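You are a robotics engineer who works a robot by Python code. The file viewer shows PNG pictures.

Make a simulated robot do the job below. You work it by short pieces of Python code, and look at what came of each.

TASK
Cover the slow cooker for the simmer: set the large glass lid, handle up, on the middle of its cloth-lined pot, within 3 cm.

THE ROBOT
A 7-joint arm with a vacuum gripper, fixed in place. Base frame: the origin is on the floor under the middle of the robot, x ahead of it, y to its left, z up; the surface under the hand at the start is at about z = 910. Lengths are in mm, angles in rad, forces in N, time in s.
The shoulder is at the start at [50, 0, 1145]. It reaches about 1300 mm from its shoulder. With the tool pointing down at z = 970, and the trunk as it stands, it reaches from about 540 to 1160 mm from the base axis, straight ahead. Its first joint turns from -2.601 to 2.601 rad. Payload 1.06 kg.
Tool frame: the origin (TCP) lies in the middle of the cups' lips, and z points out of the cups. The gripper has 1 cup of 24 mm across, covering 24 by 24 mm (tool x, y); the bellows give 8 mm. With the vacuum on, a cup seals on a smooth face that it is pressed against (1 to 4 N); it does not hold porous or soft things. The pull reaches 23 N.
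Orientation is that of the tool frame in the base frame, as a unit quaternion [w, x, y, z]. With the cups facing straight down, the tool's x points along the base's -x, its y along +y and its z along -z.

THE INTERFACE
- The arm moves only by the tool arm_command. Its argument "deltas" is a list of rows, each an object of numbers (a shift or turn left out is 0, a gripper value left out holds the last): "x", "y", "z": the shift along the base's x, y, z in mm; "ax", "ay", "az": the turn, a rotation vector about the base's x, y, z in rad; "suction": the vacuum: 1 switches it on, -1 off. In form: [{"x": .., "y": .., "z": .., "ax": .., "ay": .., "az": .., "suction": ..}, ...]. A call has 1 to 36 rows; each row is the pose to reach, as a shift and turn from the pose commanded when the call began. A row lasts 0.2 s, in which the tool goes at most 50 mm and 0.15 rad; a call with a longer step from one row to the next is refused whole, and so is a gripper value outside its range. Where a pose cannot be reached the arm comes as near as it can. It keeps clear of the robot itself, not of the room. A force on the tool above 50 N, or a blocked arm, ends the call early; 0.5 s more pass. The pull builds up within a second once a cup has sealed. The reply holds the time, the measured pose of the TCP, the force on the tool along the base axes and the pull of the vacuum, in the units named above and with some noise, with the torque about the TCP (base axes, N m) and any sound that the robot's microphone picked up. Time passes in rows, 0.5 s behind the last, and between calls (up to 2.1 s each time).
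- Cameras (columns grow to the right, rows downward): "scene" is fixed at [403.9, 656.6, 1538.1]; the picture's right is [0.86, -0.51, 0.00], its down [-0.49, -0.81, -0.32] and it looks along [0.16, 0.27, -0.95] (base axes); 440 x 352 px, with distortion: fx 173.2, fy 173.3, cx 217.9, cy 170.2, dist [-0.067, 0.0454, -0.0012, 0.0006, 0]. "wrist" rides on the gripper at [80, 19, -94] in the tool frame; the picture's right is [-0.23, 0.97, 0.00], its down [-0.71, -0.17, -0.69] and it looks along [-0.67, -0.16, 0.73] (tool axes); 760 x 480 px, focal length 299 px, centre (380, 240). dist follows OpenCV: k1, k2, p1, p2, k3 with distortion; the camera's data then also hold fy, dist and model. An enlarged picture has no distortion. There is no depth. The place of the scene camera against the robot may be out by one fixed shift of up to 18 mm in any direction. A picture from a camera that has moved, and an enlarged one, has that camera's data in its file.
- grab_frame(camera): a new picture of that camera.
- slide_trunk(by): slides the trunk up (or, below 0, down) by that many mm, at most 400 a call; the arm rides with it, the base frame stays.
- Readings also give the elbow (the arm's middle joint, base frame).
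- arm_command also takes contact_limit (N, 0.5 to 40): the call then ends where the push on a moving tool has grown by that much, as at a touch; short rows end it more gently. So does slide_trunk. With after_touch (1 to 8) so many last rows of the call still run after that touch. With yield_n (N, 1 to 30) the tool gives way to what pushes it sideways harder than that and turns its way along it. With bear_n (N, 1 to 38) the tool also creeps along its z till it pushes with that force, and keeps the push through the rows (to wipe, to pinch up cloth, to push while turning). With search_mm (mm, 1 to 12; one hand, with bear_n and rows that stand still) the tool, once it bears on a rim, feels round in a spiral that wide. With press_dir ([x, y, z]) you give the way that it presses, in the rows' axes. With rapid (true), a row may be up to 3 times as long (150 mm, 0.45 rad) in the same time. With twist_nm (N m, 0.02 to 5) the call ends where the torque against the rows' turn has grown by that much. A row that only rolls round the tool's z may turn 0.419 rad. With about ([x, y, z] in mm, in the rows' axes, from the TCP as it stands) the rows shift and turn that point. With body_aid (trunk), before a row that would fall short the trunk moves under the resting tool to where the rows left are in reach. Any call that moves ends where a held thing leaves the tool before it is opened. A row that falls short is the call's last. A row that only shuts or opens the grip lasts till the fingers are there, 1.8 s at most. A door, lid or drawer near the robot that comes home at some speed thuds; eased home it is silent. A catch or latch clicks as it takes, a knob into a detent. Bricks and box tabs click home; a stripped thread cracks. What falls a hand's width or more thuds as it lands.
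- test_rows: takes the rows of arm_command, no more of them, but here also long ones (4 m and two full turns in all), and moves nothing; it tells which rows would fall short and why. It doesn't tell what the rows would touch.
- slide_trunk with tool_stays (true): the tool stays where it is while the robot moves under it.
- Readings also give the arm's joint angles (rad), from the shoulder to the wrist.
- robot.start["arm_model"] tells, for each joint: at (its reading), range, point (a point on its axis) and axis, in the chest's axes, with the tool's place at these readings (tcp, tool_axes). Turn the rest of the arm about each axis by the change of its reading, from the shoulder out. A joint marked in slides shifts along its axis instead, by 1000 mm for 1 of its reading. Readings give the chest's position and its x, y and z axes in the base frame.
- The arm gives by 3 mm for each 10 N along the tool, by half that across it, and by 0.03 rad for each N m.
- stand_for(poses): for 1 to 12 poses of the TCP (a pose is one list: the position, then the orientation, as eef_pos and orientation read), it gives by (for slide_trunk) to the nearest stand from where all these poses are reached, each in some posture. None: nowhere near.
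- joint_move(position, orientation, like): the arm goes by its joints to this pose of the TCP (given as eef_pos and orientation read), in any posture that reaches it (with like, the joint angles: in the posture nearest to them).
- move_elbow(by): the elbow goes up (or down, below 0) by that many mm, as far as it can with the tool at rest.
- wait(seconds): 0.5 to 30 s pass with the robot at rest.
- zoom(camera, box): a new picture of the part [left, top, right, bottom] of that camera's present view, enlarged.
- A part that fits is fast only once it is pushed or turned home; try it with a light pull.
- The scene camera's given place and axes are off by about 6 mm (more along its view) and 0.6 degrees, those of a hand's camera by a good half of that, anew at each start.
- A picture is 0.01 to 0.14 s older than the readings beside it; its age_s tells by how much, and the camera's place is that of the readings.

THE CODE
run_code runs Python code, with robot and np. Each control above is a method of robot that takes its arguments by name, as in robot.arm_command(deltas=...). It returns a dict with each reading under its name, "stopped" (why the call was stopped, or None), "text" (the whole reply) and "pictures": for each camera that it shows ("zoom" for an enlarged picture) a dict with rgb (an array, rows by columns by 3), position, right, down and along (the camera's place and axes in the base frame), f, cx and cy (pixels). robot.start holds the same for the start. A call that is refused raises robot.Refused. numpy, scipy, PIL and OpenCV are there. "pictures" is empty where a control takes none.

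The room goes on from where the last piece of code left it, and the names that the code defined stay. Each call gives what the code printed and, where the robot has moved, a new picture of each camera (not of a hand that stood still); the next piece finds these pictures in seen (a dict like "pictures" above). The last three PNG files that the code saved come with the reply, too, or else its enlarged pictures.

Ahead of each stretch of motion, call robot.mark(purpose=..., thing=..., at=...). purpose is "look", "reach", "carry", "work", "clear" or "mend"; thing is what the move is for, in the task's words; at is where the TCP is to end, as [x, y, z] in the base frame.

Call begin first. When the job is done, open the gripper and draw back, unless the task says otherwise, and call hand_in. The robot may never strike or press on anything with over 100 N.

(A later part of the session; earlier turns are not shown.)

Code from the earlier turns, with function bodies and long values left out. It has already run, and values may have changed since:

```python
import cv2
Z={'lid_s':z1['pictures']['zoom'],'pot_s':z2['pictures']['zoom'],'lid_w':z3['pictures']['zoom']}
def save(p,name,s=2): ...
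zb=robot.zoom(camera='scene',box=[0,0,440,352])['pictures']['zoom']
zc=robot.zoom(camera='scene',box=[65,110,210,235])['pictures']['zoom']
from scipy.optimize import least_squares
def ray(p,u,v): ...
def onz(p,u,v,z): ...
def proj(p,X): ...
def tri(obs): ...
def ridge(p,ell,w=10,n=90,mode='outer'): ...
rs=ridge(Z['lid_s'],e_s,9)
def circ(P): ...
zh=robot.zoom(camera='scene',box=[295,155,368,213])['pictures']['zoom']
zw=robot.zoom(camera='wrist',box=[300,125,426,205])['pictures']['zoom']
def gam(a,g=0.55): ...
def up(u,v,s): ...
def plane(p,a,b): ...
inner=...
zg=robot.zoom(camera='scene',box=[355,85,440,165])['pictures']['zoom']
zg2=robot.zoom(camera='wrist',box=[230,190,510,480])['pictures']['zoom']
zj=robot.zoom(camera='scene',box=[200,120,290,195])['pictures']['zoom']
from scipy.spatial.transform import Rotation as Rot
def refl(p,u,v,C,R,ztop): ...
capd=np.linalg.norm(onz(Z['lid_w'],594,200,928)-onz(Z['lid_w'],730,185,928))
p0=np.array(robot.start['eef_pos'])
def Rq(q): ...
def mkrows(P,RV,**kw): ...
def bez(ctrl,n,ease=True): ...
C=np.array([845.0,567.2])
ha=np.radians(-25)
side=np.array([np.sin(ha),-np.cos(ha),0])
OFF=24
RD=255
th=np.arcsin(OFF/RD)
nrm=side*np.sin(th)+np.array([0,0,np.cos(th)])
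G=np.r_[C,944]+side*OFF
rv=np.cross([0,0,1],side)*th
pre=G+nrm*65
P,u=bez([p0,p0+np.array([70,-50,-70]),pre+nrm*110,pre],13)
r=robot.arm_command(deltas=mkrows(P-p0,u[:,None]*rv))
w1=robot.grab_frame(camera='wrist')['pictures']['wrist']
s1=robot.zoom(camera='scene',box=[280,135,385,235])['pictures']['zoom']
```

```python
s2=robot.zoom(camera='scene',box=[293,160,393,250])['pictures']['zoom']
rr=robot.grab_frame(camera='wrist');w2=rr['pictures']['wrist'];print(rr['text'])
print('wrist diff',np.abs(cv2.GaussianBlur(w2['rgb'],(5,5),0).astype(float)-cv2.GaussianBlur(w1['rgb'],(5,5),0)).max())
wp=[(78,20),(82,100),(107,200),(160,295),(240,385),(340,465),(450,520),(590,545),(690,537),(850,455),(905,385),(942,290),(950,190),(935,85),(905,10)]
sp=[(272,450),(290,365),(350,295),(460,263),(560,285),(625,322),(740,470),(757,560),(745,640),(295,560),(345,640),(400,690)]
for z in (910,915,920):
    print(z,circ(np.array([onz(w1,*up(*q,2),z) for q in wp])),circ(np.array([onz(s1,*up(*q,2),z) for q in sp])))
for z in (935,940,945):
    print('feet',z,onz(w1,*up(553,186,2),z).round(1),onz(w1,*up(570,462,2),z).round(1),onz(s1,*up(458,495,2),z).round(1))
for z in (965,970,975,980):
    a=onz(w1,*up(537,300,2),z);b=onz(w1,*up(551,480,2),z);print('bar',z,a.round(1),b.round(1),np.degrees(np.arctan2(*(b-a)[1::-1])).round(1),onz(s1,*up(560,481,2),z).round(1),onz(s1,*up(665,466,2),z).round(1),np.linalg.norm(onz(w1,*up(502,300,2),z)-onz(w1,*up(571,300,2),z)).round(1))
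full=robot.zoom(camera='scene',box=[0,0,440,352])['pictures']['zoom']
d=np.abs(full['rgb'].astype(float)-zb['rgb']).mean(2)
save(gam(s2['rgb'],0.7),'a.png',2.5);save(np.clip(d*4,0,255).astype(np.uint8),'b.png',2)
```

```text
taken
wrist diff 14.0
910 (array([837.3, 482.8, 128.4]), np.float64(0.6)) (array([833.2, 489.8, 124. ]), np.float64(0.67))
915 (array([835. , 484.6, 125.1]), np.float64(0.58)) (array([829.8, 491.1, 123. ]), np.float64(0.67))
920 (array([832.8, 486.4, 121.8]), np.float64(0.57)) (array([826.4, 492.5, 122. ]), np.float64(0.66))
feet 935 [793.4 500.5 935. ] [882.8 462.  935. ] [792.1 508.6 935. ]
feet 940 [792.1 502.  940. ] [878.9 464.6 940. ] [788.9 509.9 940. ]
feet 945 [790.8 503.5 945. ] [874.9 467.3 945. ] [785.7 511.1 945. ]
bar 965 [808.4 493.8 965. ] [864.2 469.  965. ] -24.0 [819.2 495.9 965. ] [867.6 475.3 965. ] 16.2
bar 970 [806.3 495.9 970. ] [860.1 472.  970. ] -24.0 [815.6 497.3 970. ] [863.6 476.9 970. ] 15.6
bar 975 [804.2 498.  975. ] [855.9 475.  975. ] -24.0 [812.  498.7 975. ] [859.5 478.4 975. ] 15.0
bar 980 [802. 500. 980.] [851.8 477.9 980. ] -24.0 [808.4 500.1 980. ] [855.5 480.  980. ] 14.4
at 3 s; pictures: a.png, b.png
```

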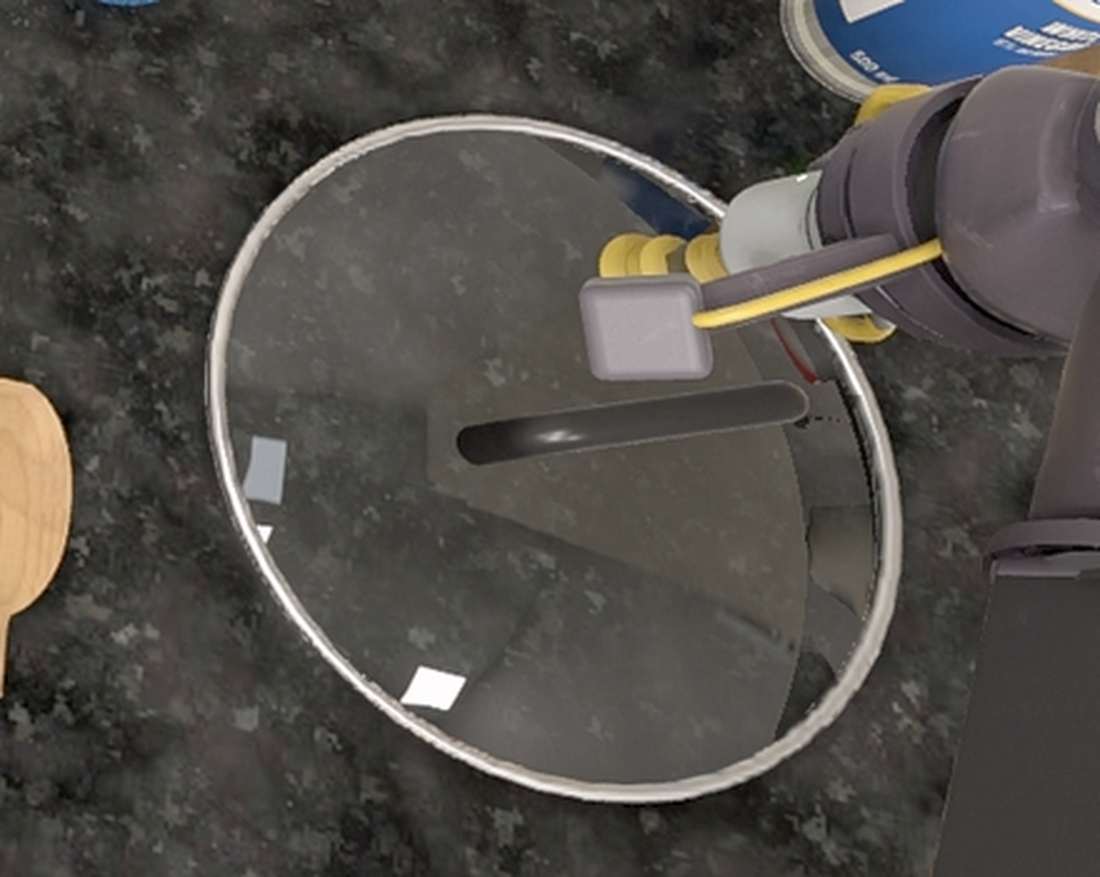

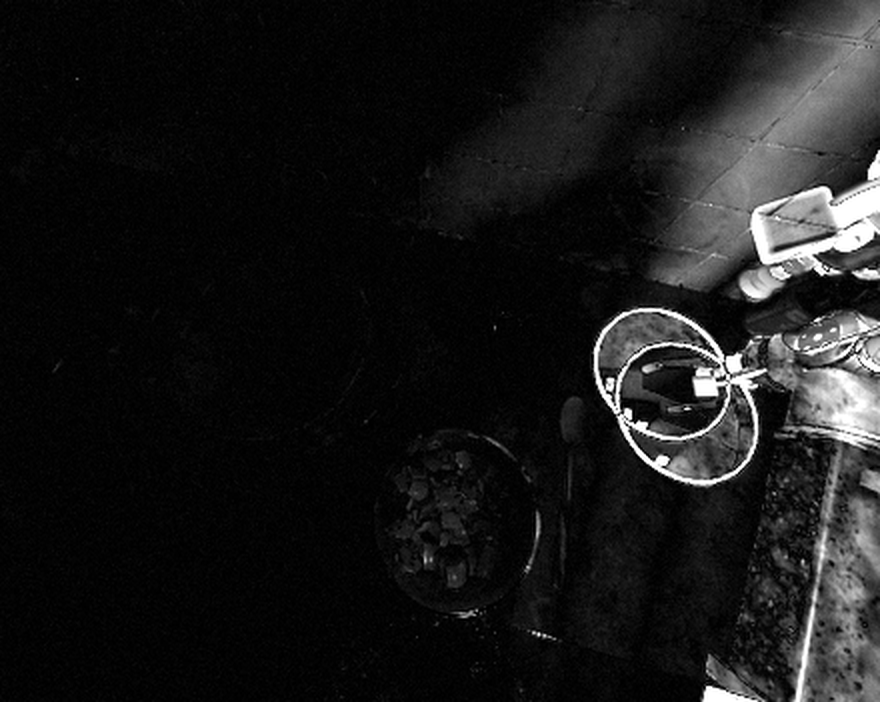

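```python
cmd=pre.copy()
C=np.array([833.3,485.8]);ha=np.radians(-24);side=np.array([np.sin(ha),-np.cos(ha),0])
G=np.r_[C,944]+side*OFF
pre=G+nrm*48
P,u=bez([cmd,np.r_[pre[:2],cmd[2]],pre],5)
print(G,P.round(1))
robot.mark(purpose='reach',thing='large glass lid',at=[float(x) for x in G.round(1)])
r=robot.arm_command(deltas=mkrows(P-cmd,0*P));cmd=pre.copy()
print(r['text'])
w3=robot.grab_frame(camera='wrist')['pictures']['wrist']
s3=robot.zoom(camera='scene',box=[293,160,393,250])['pictures']['zoom']
im=cv2.resize(gam(w3['rgb'],0.7),None,fx=2,fy=2,interpolation=cv2.INTER_CUBIC)
t=np.linspace(0,2*np.pi,60)
def ring(c,r): return np.c_[c[0]+r*np.cos(t),c[1]+r*np.sin(t),c[2]+0*t]
for q in np.r_[proj(w3,ring(np.r_[C,918.5],122.5)),proj(w3,ring(G,12))]: cv2.circle(im,tuple(int(x) for x in q*2+0.5),2,(255,0,0),-1)
save(im,'a.png',1);save(s3,'b.png',2)
```

```text
[823.53832057 463.87490902 944.        ] [[ 831.2  531.7 1008.7]
 [ 828.3  510.3 1008. ]
 [ 824.9  484.  1005.3]
 [ 822.2  463.9  998.6]
 [ 821.6  459.8  991.8]]
time: 4.7
eef_pos: [823.2, 459.1, 992.5]
orientation: [0.02, -0.001, 0.999, 0.041]
wrist_force: [0.0, 0.5, 0.5]
wrist_torque: [-0.03, 0.04, -0.01]
pull: 0.0
joint angles: [-0.527, 1.616, 0.232, 0.173, 0.051, -1.539, 0.525]
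elbow: [728.2, 395.1, 1180.6]
joints allow a turn about the tool's z of: [2.443, -3.491]
trunk travel left (down, up): [-640.0, 70.0]
chest position: [-0.3, -0.0, 1143.9]
chest axes: [[1.0, 0.0, 0.0], [0.0, 1.0, -0.0001], [0.0, 0.0001, 1.0]]
at 5 s; pictures: scene, wrist, a.png, b.png
```

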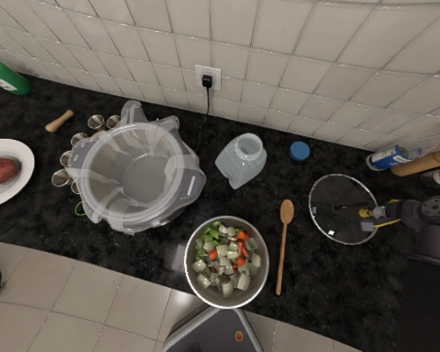

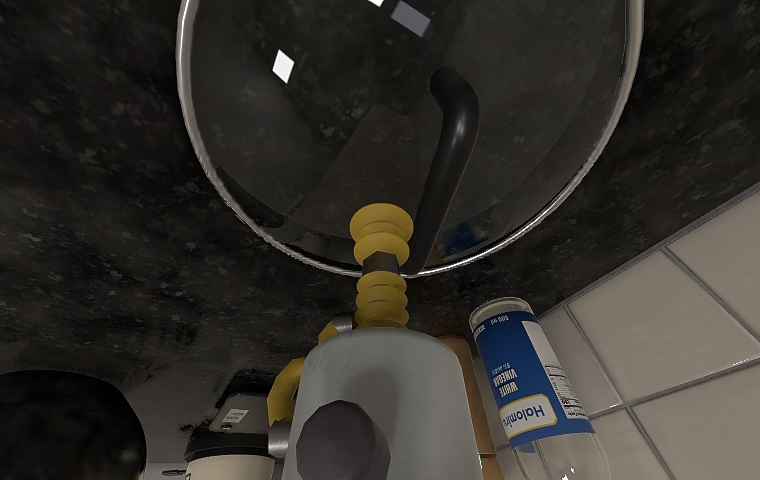

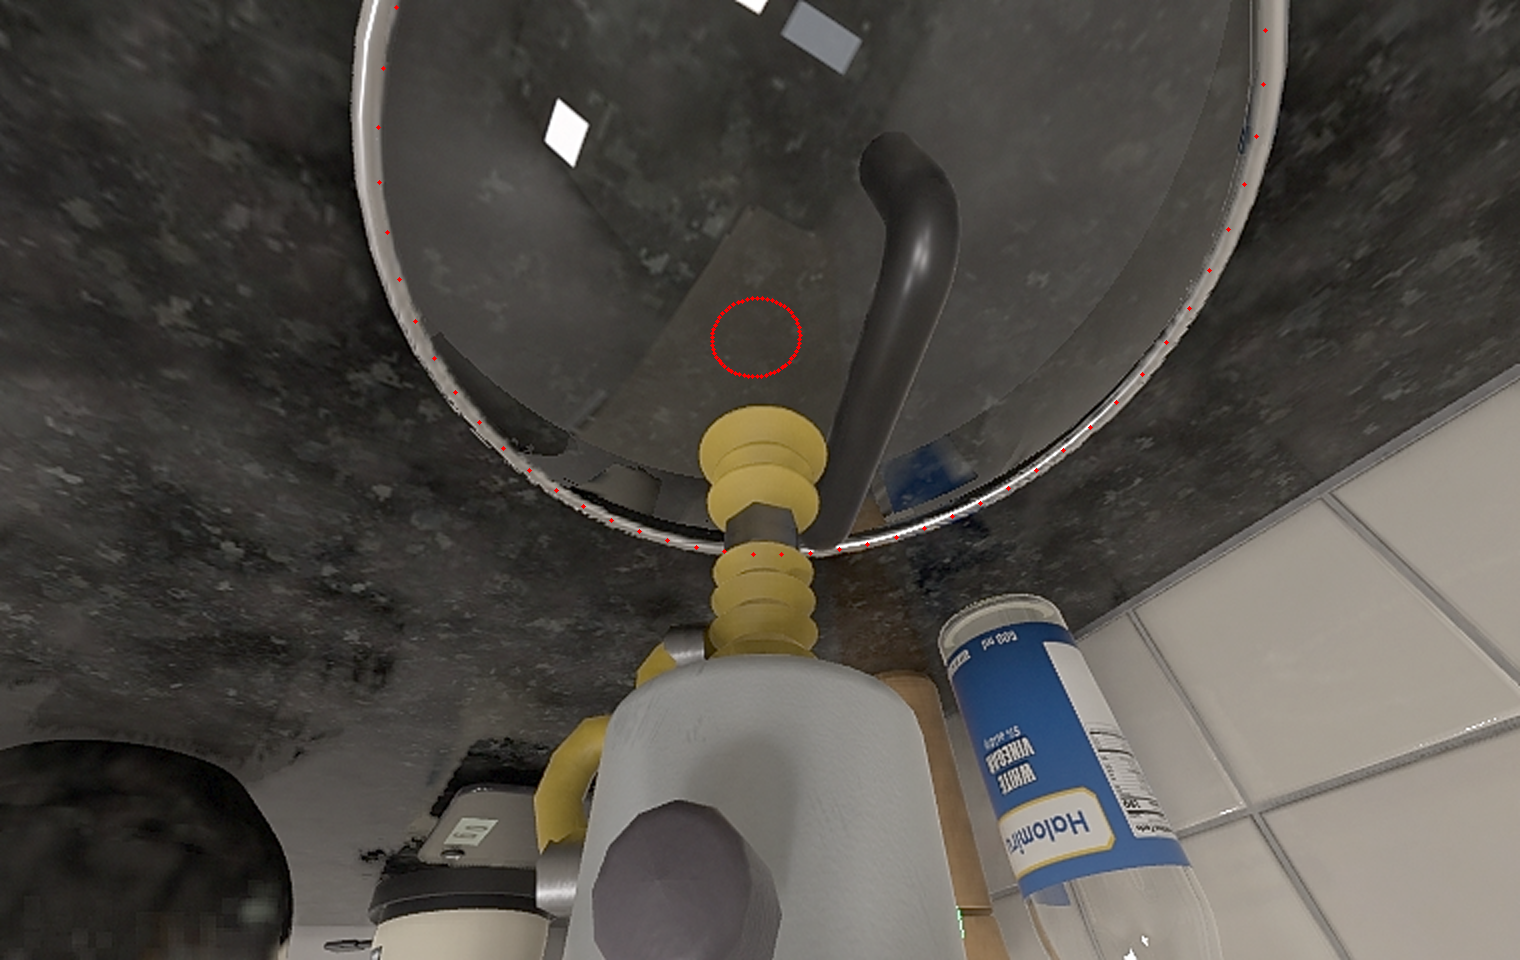

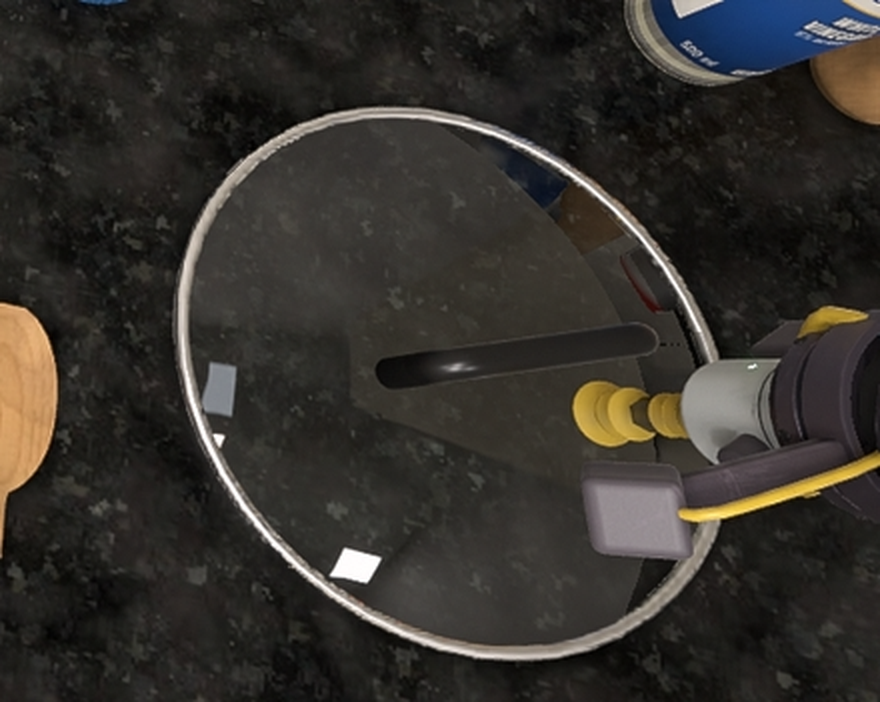

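```python
w4=robot.grab_frame(camera='wrist')['pictures']['wrist']
s4=robot.zoom(camera='scene',box=[293,160,393,250])['pictures']['zoom']
def sh(a,b,sl): return cv2.phaseCorrelate(a['rgb'][sl].mean(2),b['rgb'][sl].mean(2))
print('s3->s4',sh(s3,s4,np.s_[50:340,80:280]),'s2->s3',sh(s2,s3,np.s_[50:340,80:280]),'w',sh(w3,w4,np.s_[0:200,150:660]))
wp=[(376,10),(366,100),(372,200),(398,300),(450,390),(530,472),(620,525),(700,548),(850,548),(950,518),(1060,455),(1160,355),(1225,245),(1262,130),(1272,20)]
sp=[(183,320),(205,215),(280,140),(385,113),(500,137),(600,200),(680,295),(705,350),(690,580),(620,638),(510,654),(400,622),(290,545),(210,430)]
for z in (910,915,920):
    print(z,circ(np.array([onz(w3,*up(*q,2),z) for q in wp])),circ(np.array([onz(s3,*up(*q,2),z) for q in sp])))
for z in (935,940,945):
    print('feet',z,onz(w3,*up(890,163,2),z).round(1),onz(s3,*up(390,373,2),z).round(1))
for z in (965,970,975,980):
    a=onz(w3,*up(911,300,2),z);b=onz(w3,*up(862,440,2),z);print('bar',z,a.round(1),b.round(1),np.degrees(np.arctan2(*(b-a)[1::-1])).round(1),onz(s3,*up(500,360,2),z).round(1),onz(s3,*up(620,341,2),z).round(1))
print('cup in scene',onz(s3,*up(601,414,2),993.5),'cup in wrist',onz(w3,*up(763,452,2),993.5), w3['position'],w4['position'])
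```

```text
s3->s4 ((-0.0019038509889952593, 0.006026719688549065), 0.9970827079648956) s2->s3 ((4.114081296296277, 7.944175764667648), 0.9781310519220715) w ((-0.007178751693686536, -0.015211118190606499), 1.008226545819709)
910 (array([836.5, 486.4, 130.2]), np.float64(0.37)) (array([832.5, 482.5, 122.8]), np.float64(2.02))
915 (array([833.7, 486. , 126.5]), np.float64(0.36)) (array([829.1, 483.9, 121.8]), np.float64(2.01))
920 (array([830.8, 485.6, 122.8]), np.float64(0.35)) (array([825.7, 485.3, 120.9]), np.float64(1.99))
feet 935 [791.6 505.3 935. ] [790.2 500.3 935. ]
feet 940 [789.8 504.2 940. ] [787.  501.6 940. ]
feet 945 [788.  503.2 945. ] [783.8 502.9 945. ]
bar 965 [810.8 501.2 965. ] [849.2 485.5 965. ] -22.1 [815.3 488.  965. ] [865.5 467.3 965. ]
bar 970 [807.8 500.  970. ] [844.6 485.  970. ] -22.1 [811.7 489.4 970. ] [861.4 469.  970. ]
bar 975 [804.7 498.8 975. ] [839.9 484.5 975. ] -22.1 [808.1 490.9 975. ] [857.4 470.6 975. ]
bar 980 [801.7 497.6 980. ] [835.3 483.9 980. ] -22.1 [804.5 492.4 980. ] [853.4 472.3 980. ]
cup in scene [814.12184347 459.92591131 993.5       ] cup in wrist [819.59810343 461.91803113 993.5       ] [ 736.8  472.5 1086.2] [ 736.8  472.5 1086.2]
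at 5 s; pictures: 027_zoom.png
```

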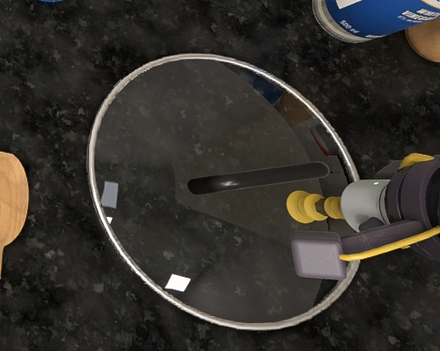

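```python
G=G+np.array([0.7,-0.9,0])
hs=[43,38,33,28,23,18,13,9,6,3.5,1,-1.5,-4,-6.5,-9,-11.5]
P=np.array([G+nrm*h for h in hs])
robot.mark(purpose='reach',thing='large glass lid',at=[float(x) for x in G.round(1)])
r=robot.arm_command(deltas=mkrows(P-cmd,0*P,suction=1),contact_limit=3)
print(r['text'])
s5=robot.zoom(camera='scene',box=[293,160,393,250])['pictures']['zoom'];save(s5,'a.png',2)
```

```text
time: 8.0
eef_pos: [824.2, 464.7, 941.0]
orientation: [0.022, 0.0, 0.999, 0.041]
wrist_force: [0.0, 0.1, 0.0]
wrist_torque: [0.06, -0.1, -0.01]
pull: 22.8
joint angles: [-0.529, 1.557, 0.234, 0.175, 0.051, -1.477, 0.525]
elbow: [730.3, 397.0, 1135.4]
joints allow a turn about the tool's z of: [2.443, -3.491]
trunk travel left (down, up): [-640.0, 70.0]
chest position: [-0.3, -0.1, 1143.8]
chest axes: [[1.0, 0.0, 0.0], [0.0, 1.0, 0.0], [0.0, 0.0, 1.0]]
stopped in row 14: the force on the tool changed by as much as was asked; the commanded pose now lies on the row's line, as far along as the tool got
at 8 s; pictures: scene, wrist, a.png
```

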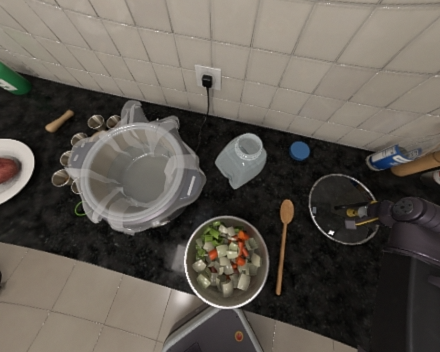

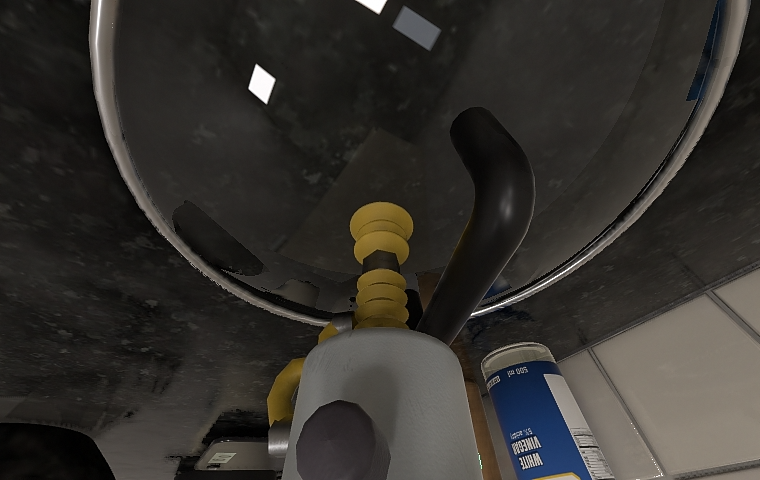

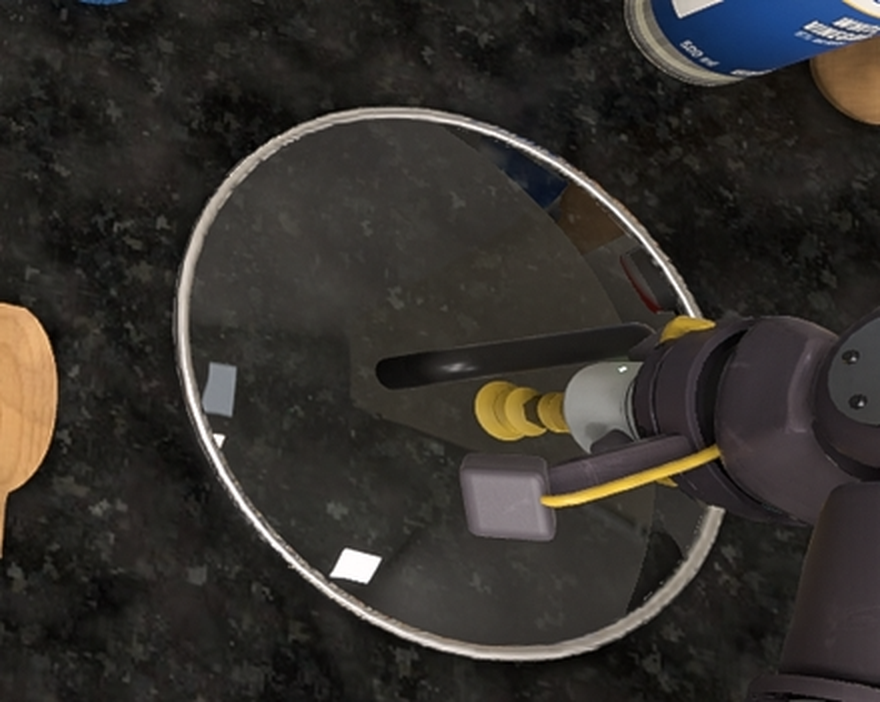

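```python
g0=np.array(r['eef_pos']);wg=seen['wrist'];qg=r['orientation']
cmd=G+nrm*(-3.0)
robot.mark(purpose='carry',thing='large glass lid',at=[276.,890.,1130.])
n=8;u=0.5-0.5*np.cos(np.pi*np.arange(1,n+1)/n)
P=np.c_[-8*u**3,4*u**3,90*u]
r=robot.arm_command(deltas=mkrows(P,0*P));cmd=cmd+P[-1]
print(r['text'])
s6=robot.zoom(camera='scene',box=[305,150,425,250])['pictures']['zoom'];save(s6,'a.png',2)
w6=robot.grab_frame(camera='wrist')['pictures']['wrist'];save(gam(w6['rgb'],0.7),'b.png',2)
```

```text
time: 10.0
eef_pos: [817.5, 468.0, 1030.9]
orientation: [0.02, 0.0, 0.999, 0.041]
wrist_force: [-0.5, -0.3, -7.0]
wrist_torque: [-0.12, 0.04, -0.04]
pull: 22.4
joint angles: [-0.538, 1.66, 0.232, 0.175, 0.051, -1.583, 0.538]
elbow: [721.4, 401.6, 1217.3]
joints allow a turn about the tool's z of: [2.443, -3.491]
trunk travel left (down, up): [-640.0, 70.0]
chest position: [0.2, 0.3, 1143.8]
chest axes: [[1.0, 0.0, -0.0005], [0.0, 1.0, -0.0004], [0.0005, 0.0004, 1.0]]
at 10 s; pictures: scene, wrist, a.png, b.png
```

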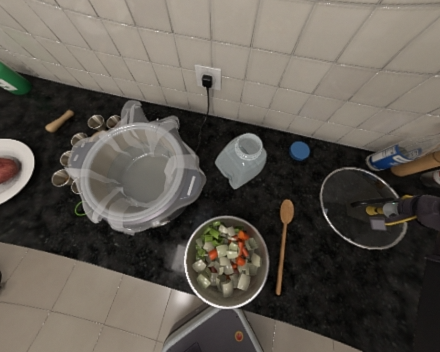

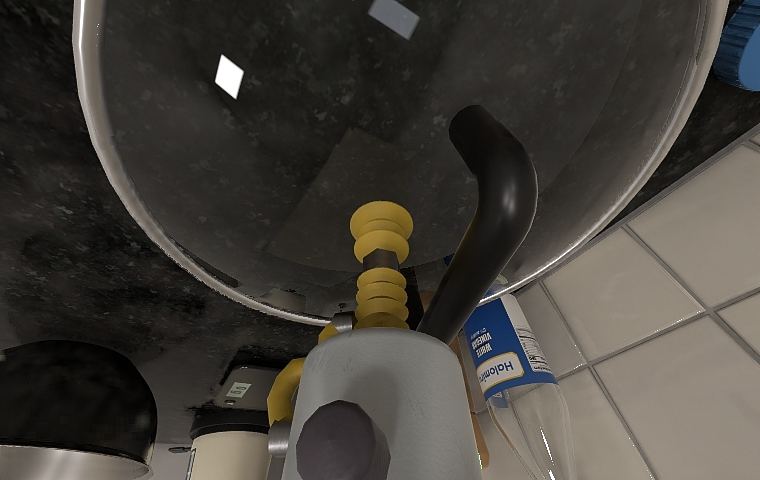

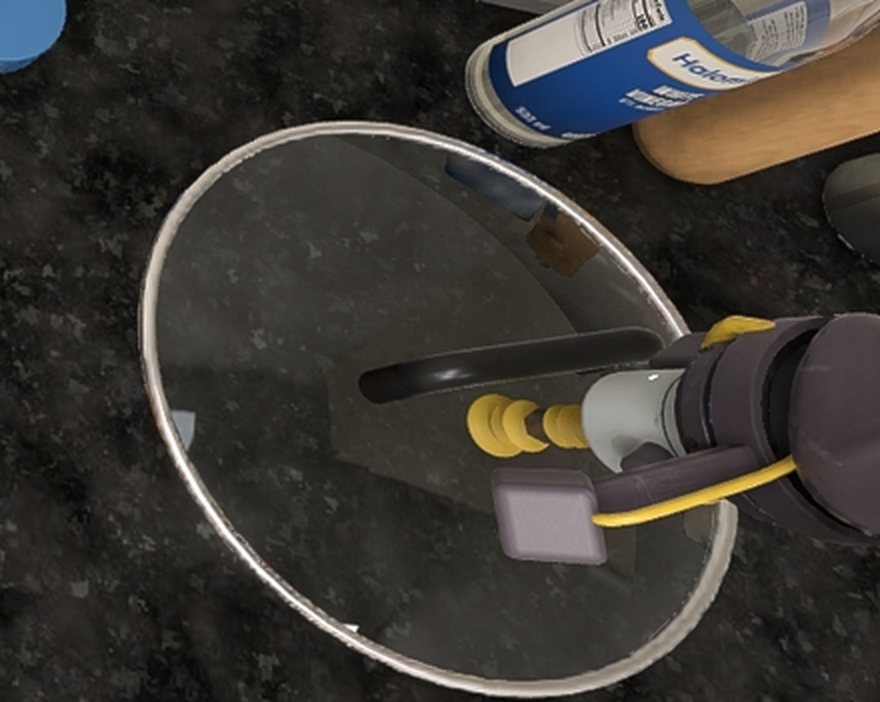

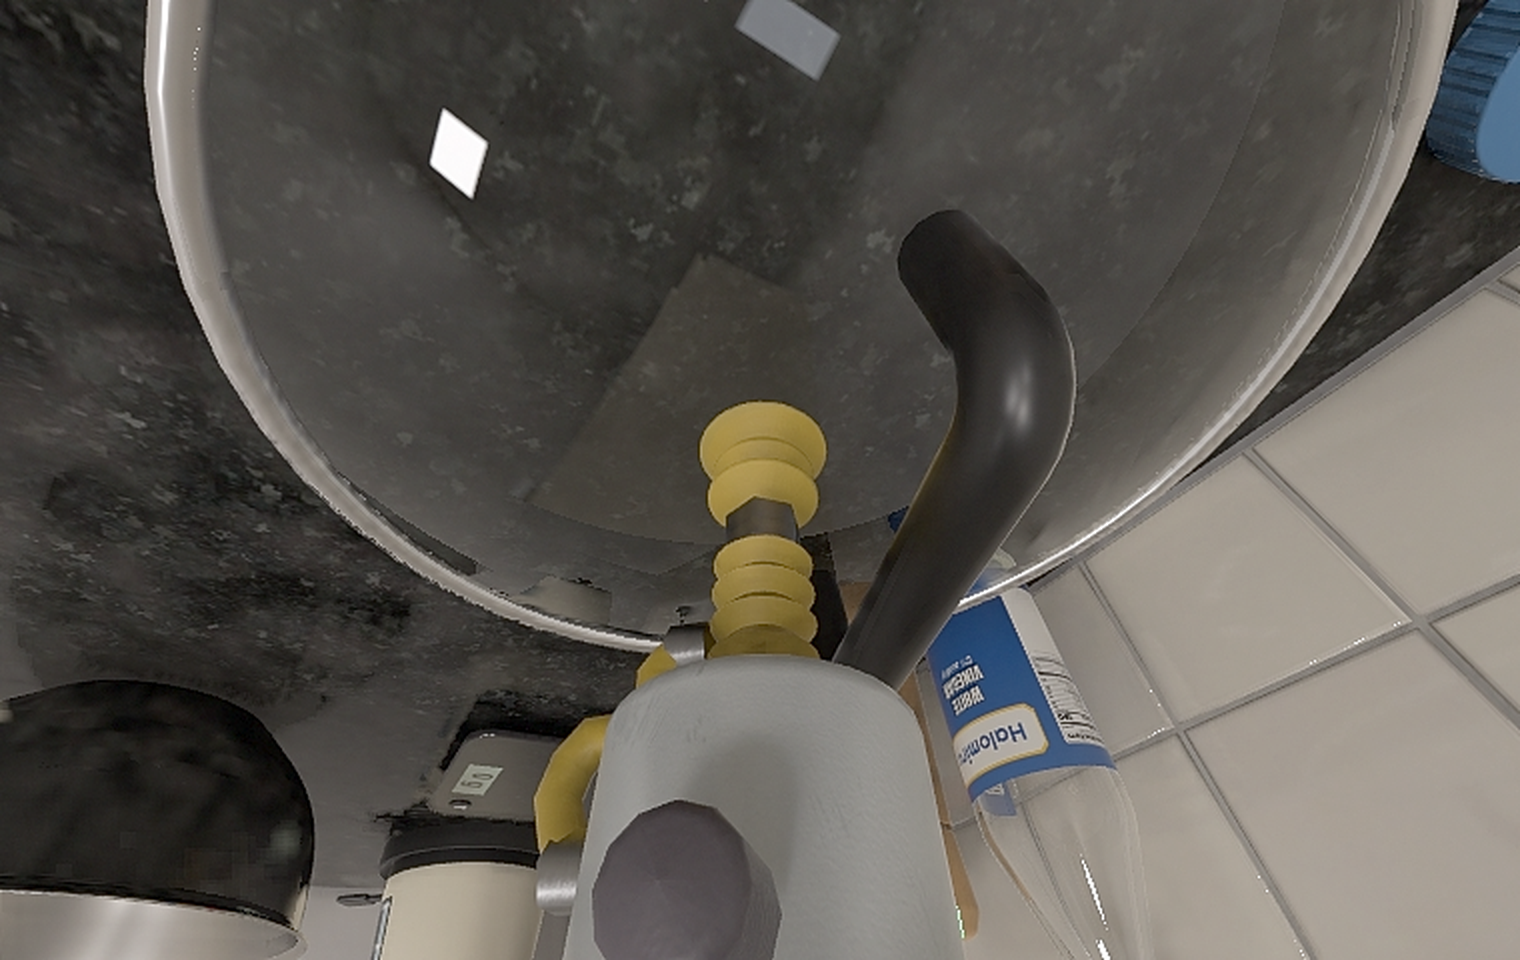

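```python
def fit3(obs,R,c0,fixR=True):
    def res(x):
        c=x[:3];n=np.array([x[3],x[4],1.]);n/=np.linalg.norm(n);o=[]
        for p,pts in obs:
            for q in pts:
                d=ray(p,*q);X=p['position']+d*((c-p['position'])@n)/(d@n);o.append(np.linalg.norm(X-c)-(R if fixR else x[5]))
        return np.array(o)
    f=least_squares(res,list(c0)+[0,0]+([] if fixR else [R]),loss='soft_l1',f_scale=0.7);return f.x.round(3),f.fun.std().round(2)
p6=[up(*q,2) for q in [(165,10),(166,110),(182,220),(222,330),(290,440),(380,535),(480,597),(560,626),(640,641),(985,594),(1080,545),(1170,478),(1260,378),(1340,255),(1400,130),(1432,15)]]
pg=[(102,5),(101,50),(108,110),(128,172),(160,225),(205,270),(255,302),(315,321),(485,308),(540,288),(600,245),(660,180),(705,105),(730,45),(740,5)]
print(fit3([(wg,pg)],122.8,(833,485,918)))
print(fit3([(w6,p6)],122.8,(826,488,1008)))
ps6=[up(*q,2) for q in [(148,320),(170,225),(240,155),(345,128),(470,153),(580,222),(665,308),(726,540),(700,615),(630,672),(530,688),(410,660),(300,605),(210,505),(165,415)]]
print(fit3([(s6,ps6)],122.8,(826,488,1008)), fit3([(Z['lid_s'],rs.mean(1))],122.8,(840,568,918)))
```

```text
(array([8.31710e+02, 4.83202e+02, 9.18882e+02, 9.00000e-03, 5.00000e-03]), np.float64(1.2))
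(array([8.208130e+02, 4.859240e+02, 1.006939e+03, 2.400000e-02,
       4.300000e-02]), np.float64(0.84))
(array([8.182900e+02, 4.859750e+02, 1.007136e+03, 4.700000e-02,
       5.700000e-02]), np.float64(0.9)) (array([ 8.40911e+02,  5.67757e+02,  9.17070e+02, -1.00000e-03,
       -1.20000e-02]), np.float64(0.23))
at 10 s; pictures: none, as the robot has not moved
```

```python
T=np.array([277.,888.,1205.])
P,u=bez([cmd,cmd+np.array([-30,20,230]),np.array([600,630,1245.]),np.array([380,810,1240.]),T],29)
print('max step',np.linalg.norm(np.diff(np.r_[[cmd],P],axis=0),axis=1).max())
dj=np.linalg.norm(P[:,:2]+[10,18]-[588,800],axis=1);dp=np.linalg.norm(P[:,:2]+[10,18]-[285,908],axis=1)
print('min z near jug',P[dj<230,2].min(),'near pot',P[dp<340,2].min(),'max z',P[:,2].max())
rv2=np.cross([0,0,1],side)*0.05
rows=mkrows(P-cmd,np.clip(u*1.5,0,1)[:,None]*rv2)
tx=robot.test_rows(deltas=rows)['text'];print(tx)
assert P[dj<230,2].min()>1195 and 'every row' in tx
robot.mark(purpose='carry',thing='large glass lid',at=[277.,888.,1130.])
r=robot.arm_command(deltas=rows);cmd=T.copy()
print(r['text'])
s7=robot.zoom(camera='scene',box=[30,80,215,240])['pictures']['zoom'];save(s7,'a.png',2.5)
w7=robot.grab_frame(camera='wrist')['pictures']['wrist'];save(w7,'b.png',2)
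```

```text
max step 42.38091369955551
min z near jug 1217.2840032665626 near pot 1205.0 max z 1234.9698160404619
every row is in reach
time: 16.9
eef_pos: [277.0, 886.4, 1204.6]
orientation: [0.03, -0.002, 0.997, 0.065]
wrist_force: [0.6, -0.6, -5.9]
wrist_torque: [-0.13, 0.06, 0.01]
pull: 23.1
joint angles: [-1.326, 1.848, 0.246, 0.197, -0.026, -1.707, 1.316]
elbow: [242.1, 767.7, 1371.2]
joints allow a turn about the tool's z of: [1.571, -4.189]
trunk travel left (down, up): [-640.0, 70.0]
chest position: [-0.2, 0.5, 1143.8]
chest axes: [[1.0, 0.0, -0.0001], [0.0, 1.0, -0.0006], [0.0001, 0.0006, 1.0]]
at 17 s; pictures: scene, wrist, a.png, b.png
```

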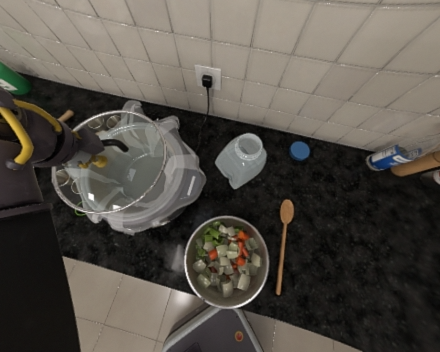

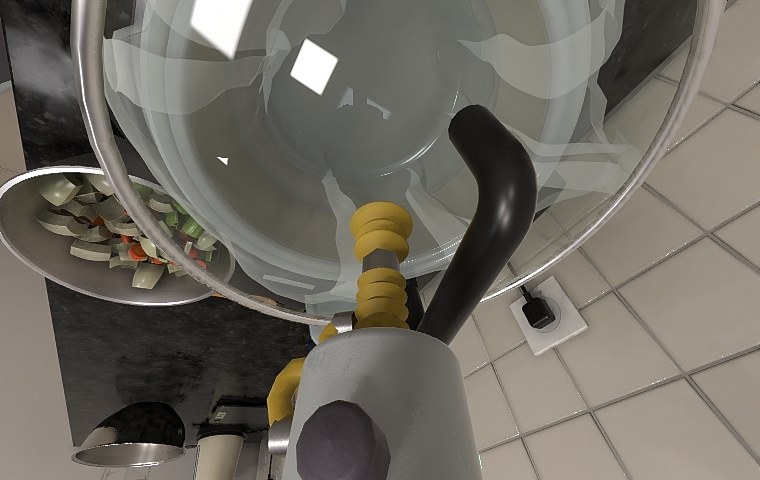

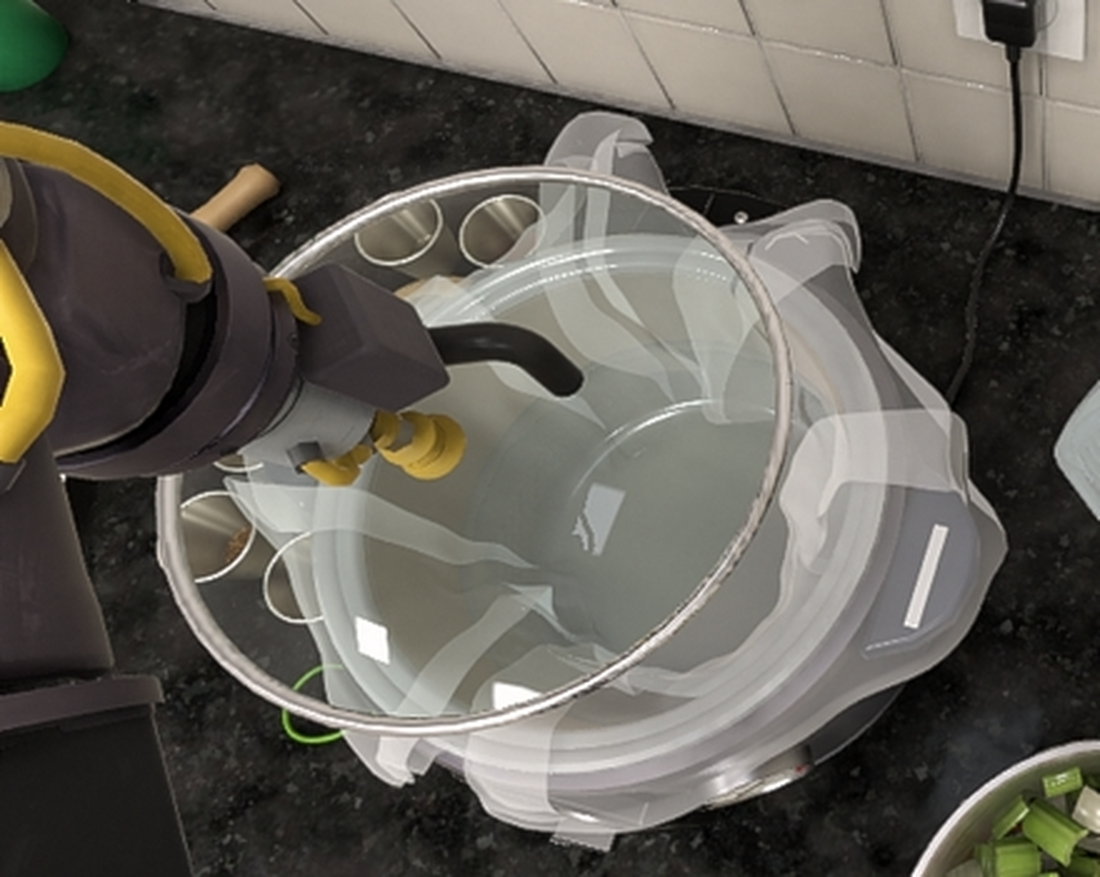

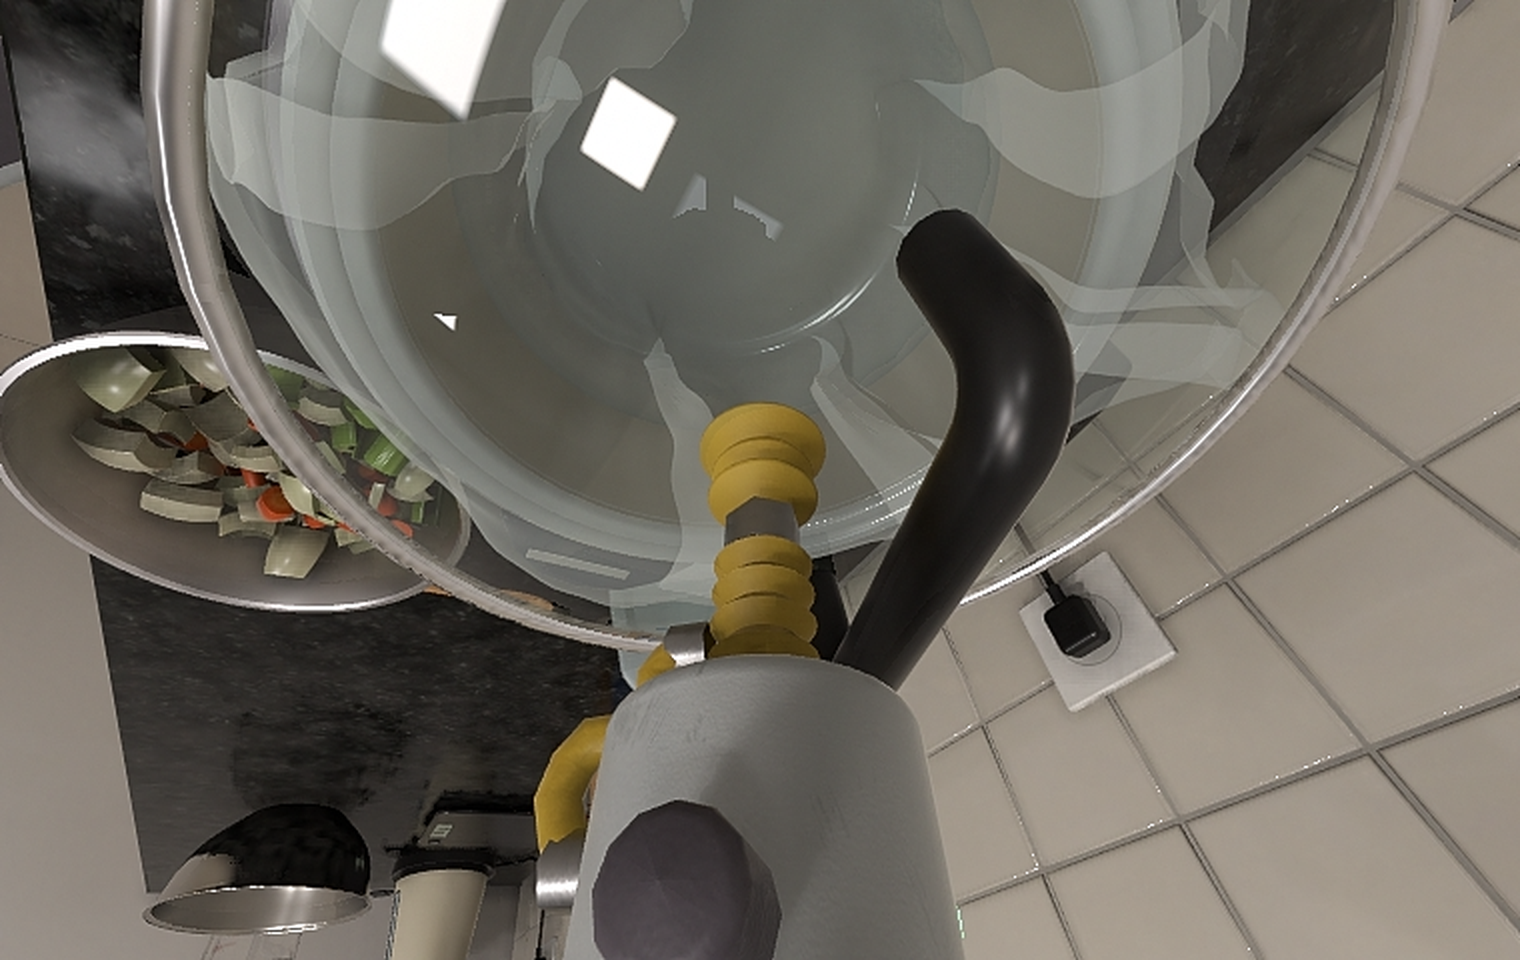

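```python
wi=[up(*q,2) for q in [(362,70),(360,150),(378,260),(420,355),(480,430),(560,488),(660,520),(830,505),(890,475),(1078,250),(1100,160),(1098,70),(1083,5)]]
si=[up(*q,2.5) for q in inner]
pl7=[up(*q,2) for q in [(163,10),(164,110),(180,220),(220,330),(288,440),(378,535),(480,598),(560,627),(640,642),(985,593),(1080,543),(1170,476),(1258,377),(1338,255),(1397,130),(1429,15)]]
sl7=[up(*q,2.5) for q in [(168,490),(170,560),(205,640),(270,695),(350,722),(440,727),(540,705),(630,660),(720,575),(770,480),(783,390),(765,305),(715,235),(640,192),(550,174),(450,185),(360,220),(290,265)]]
lw=fit3([(w7,pl7)],122.8,(285,905,1182));ls=fit3([(s7,sl7)],122.8,(285,905,1182));print('lid wrist',lw,'\nlid scene',ls)
for z in (1080,1090,1095,1100,1105,1110,1120):
    print(z,circ(np.array([onz(w7,*q,z) for q in wi])),circ(np.array([onz(zc,*q,z) for q in si])))
print('tape',tri([(w7,*up(528,554,2)),(s7,*up(912,626,2.5))]),tri([(w7,*up(628,575,2)),(s7,*up(940,527,2.5))]))
print('cup in scene',onz(s7,*up(433,446,2.5),1204.6))
full2=robot.zoom(camera='scene',box=[65,110,210,235])['pictures']['zoom']
print('pot shift',sh(zc,full2,np.s_[170:340,300:430]))
```

```text
lid wrist (array([ 2.814300e+02,  9.041680e+02,  1.183542e+03,  3.000000e-03,
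       -1.000000e-03]), np.float64(0.77)) 
lid scene (array([2.74032e+02, 9.08836e+02, 1.18729e+03, 1.70000e-02, 7.00000e-03]), np.float64(0.49))
1080 (array([309.9, 893.9, 135.3]), np.float64(1.44)) (array([280.1, 919.5, 125.6]), np.float64(1.43))
1090 (array([304.5, 893.8, 129.1]), np.float64(1.37)) (array([282.8, 913.8, 122.9]), np.float64(1.4))
1095 (array([301.8, 893.8, 126. ]), np.float64(1.34)) (array([284.2, 910.9, 121.5]), np.float64(1.39))
1100 (array([299.1, 893.7, 122.9]), np.float64(1.31)) (array([285.5, 908. , 120.2]), np.float64(1.37))
1105 (array([296.4, 893.7, 119.8]), np.float64(1.27)) (array([286.9, 905.2, 118.8]), np.float64(1.35))
1110 (array([293.6, 893.6, 116.7]), np.float64(1.24)) (array([288.2, 902.3, 117.4]), np.float64(1.34))
1120 (array([288.2, 893.6, 110.5]), np.float64(1.17)) (array([290.9, 896.6, 114.7]), np.float64(1.31))
tape (array([ 382.90911943,  762.61682513, 1114.84169768]), [np.float64(1.1940194311495045), np.float64(1.1940194311494288)]) (array([ 416.17584205,  797.64492407, 1114.75298692]), [np.float64(0.8280778788467904), np.float64(0.8280778788468902)])
cup in scene [ 260.66231272  896.37427374 1204.6       ]
pot shift ((0.5350456916073796, -0.00871033234891172), 0.985847276303646)
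at 17 s; pictures: 040_zoom.png
```

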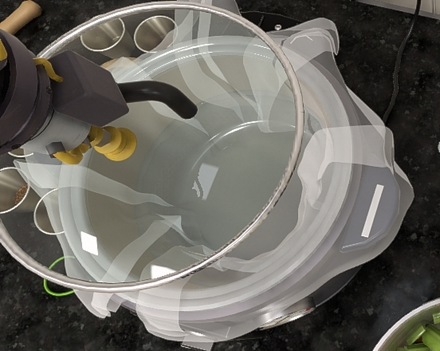

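```python
T2=np.array([291.,878.,1160.])
P,u=bez([cmd,np.r_[T2[:2],1185.],T2],6)
robot.mark(purpose='carry',thing='large glass lid',at=[291.,878.,1137.])
r=robot.arm_command(deltas=mkrows(P-cmd,0*P),contact_limit=None) if False else robot.arm_command(deltas=mkrows(P-cmd,0*P))
cmd=T2.copy();print(r['text'])
s8=robot.zoom(camera='scene',box=[55,105,210,235])['pictures']['zoom'];save(s8,'a.png',2.5)
w8=robot.grab_frame(camera='wrist')['pictures']['wrist'];save(w8,'b.png',2)
```

```text
time: 18.5
eef_pos: [290.8, 878.9, 1160.4]
orientation: [0.03, -0.002, 0.997, 0.065]
wrist_force: [-0.1, -0.1, -5.6]
wrist_torque: [-0.12, 0.09, 0.02]
pull: 22.6
joint angles: [-1.309, 1.801, 0.237, 0.19, -0.024, -1.66, 1.3]
elbow: [253.0, 757.1, 1329.1]
joints allow a turn about the tool's z of: [1.571, -4.189]
trunk travel left (down, up): [-640.0, 70.0]
chest position: [-0.2, 0.6, 1143.8]
chest axes: [[1.0, 0.0, -0.0001], [0.0, 1.0, -0.0007], [0.0001, 0.0007, 1.0]]
at 19 s; pictures: scene, wrist, a.png, b.png
```

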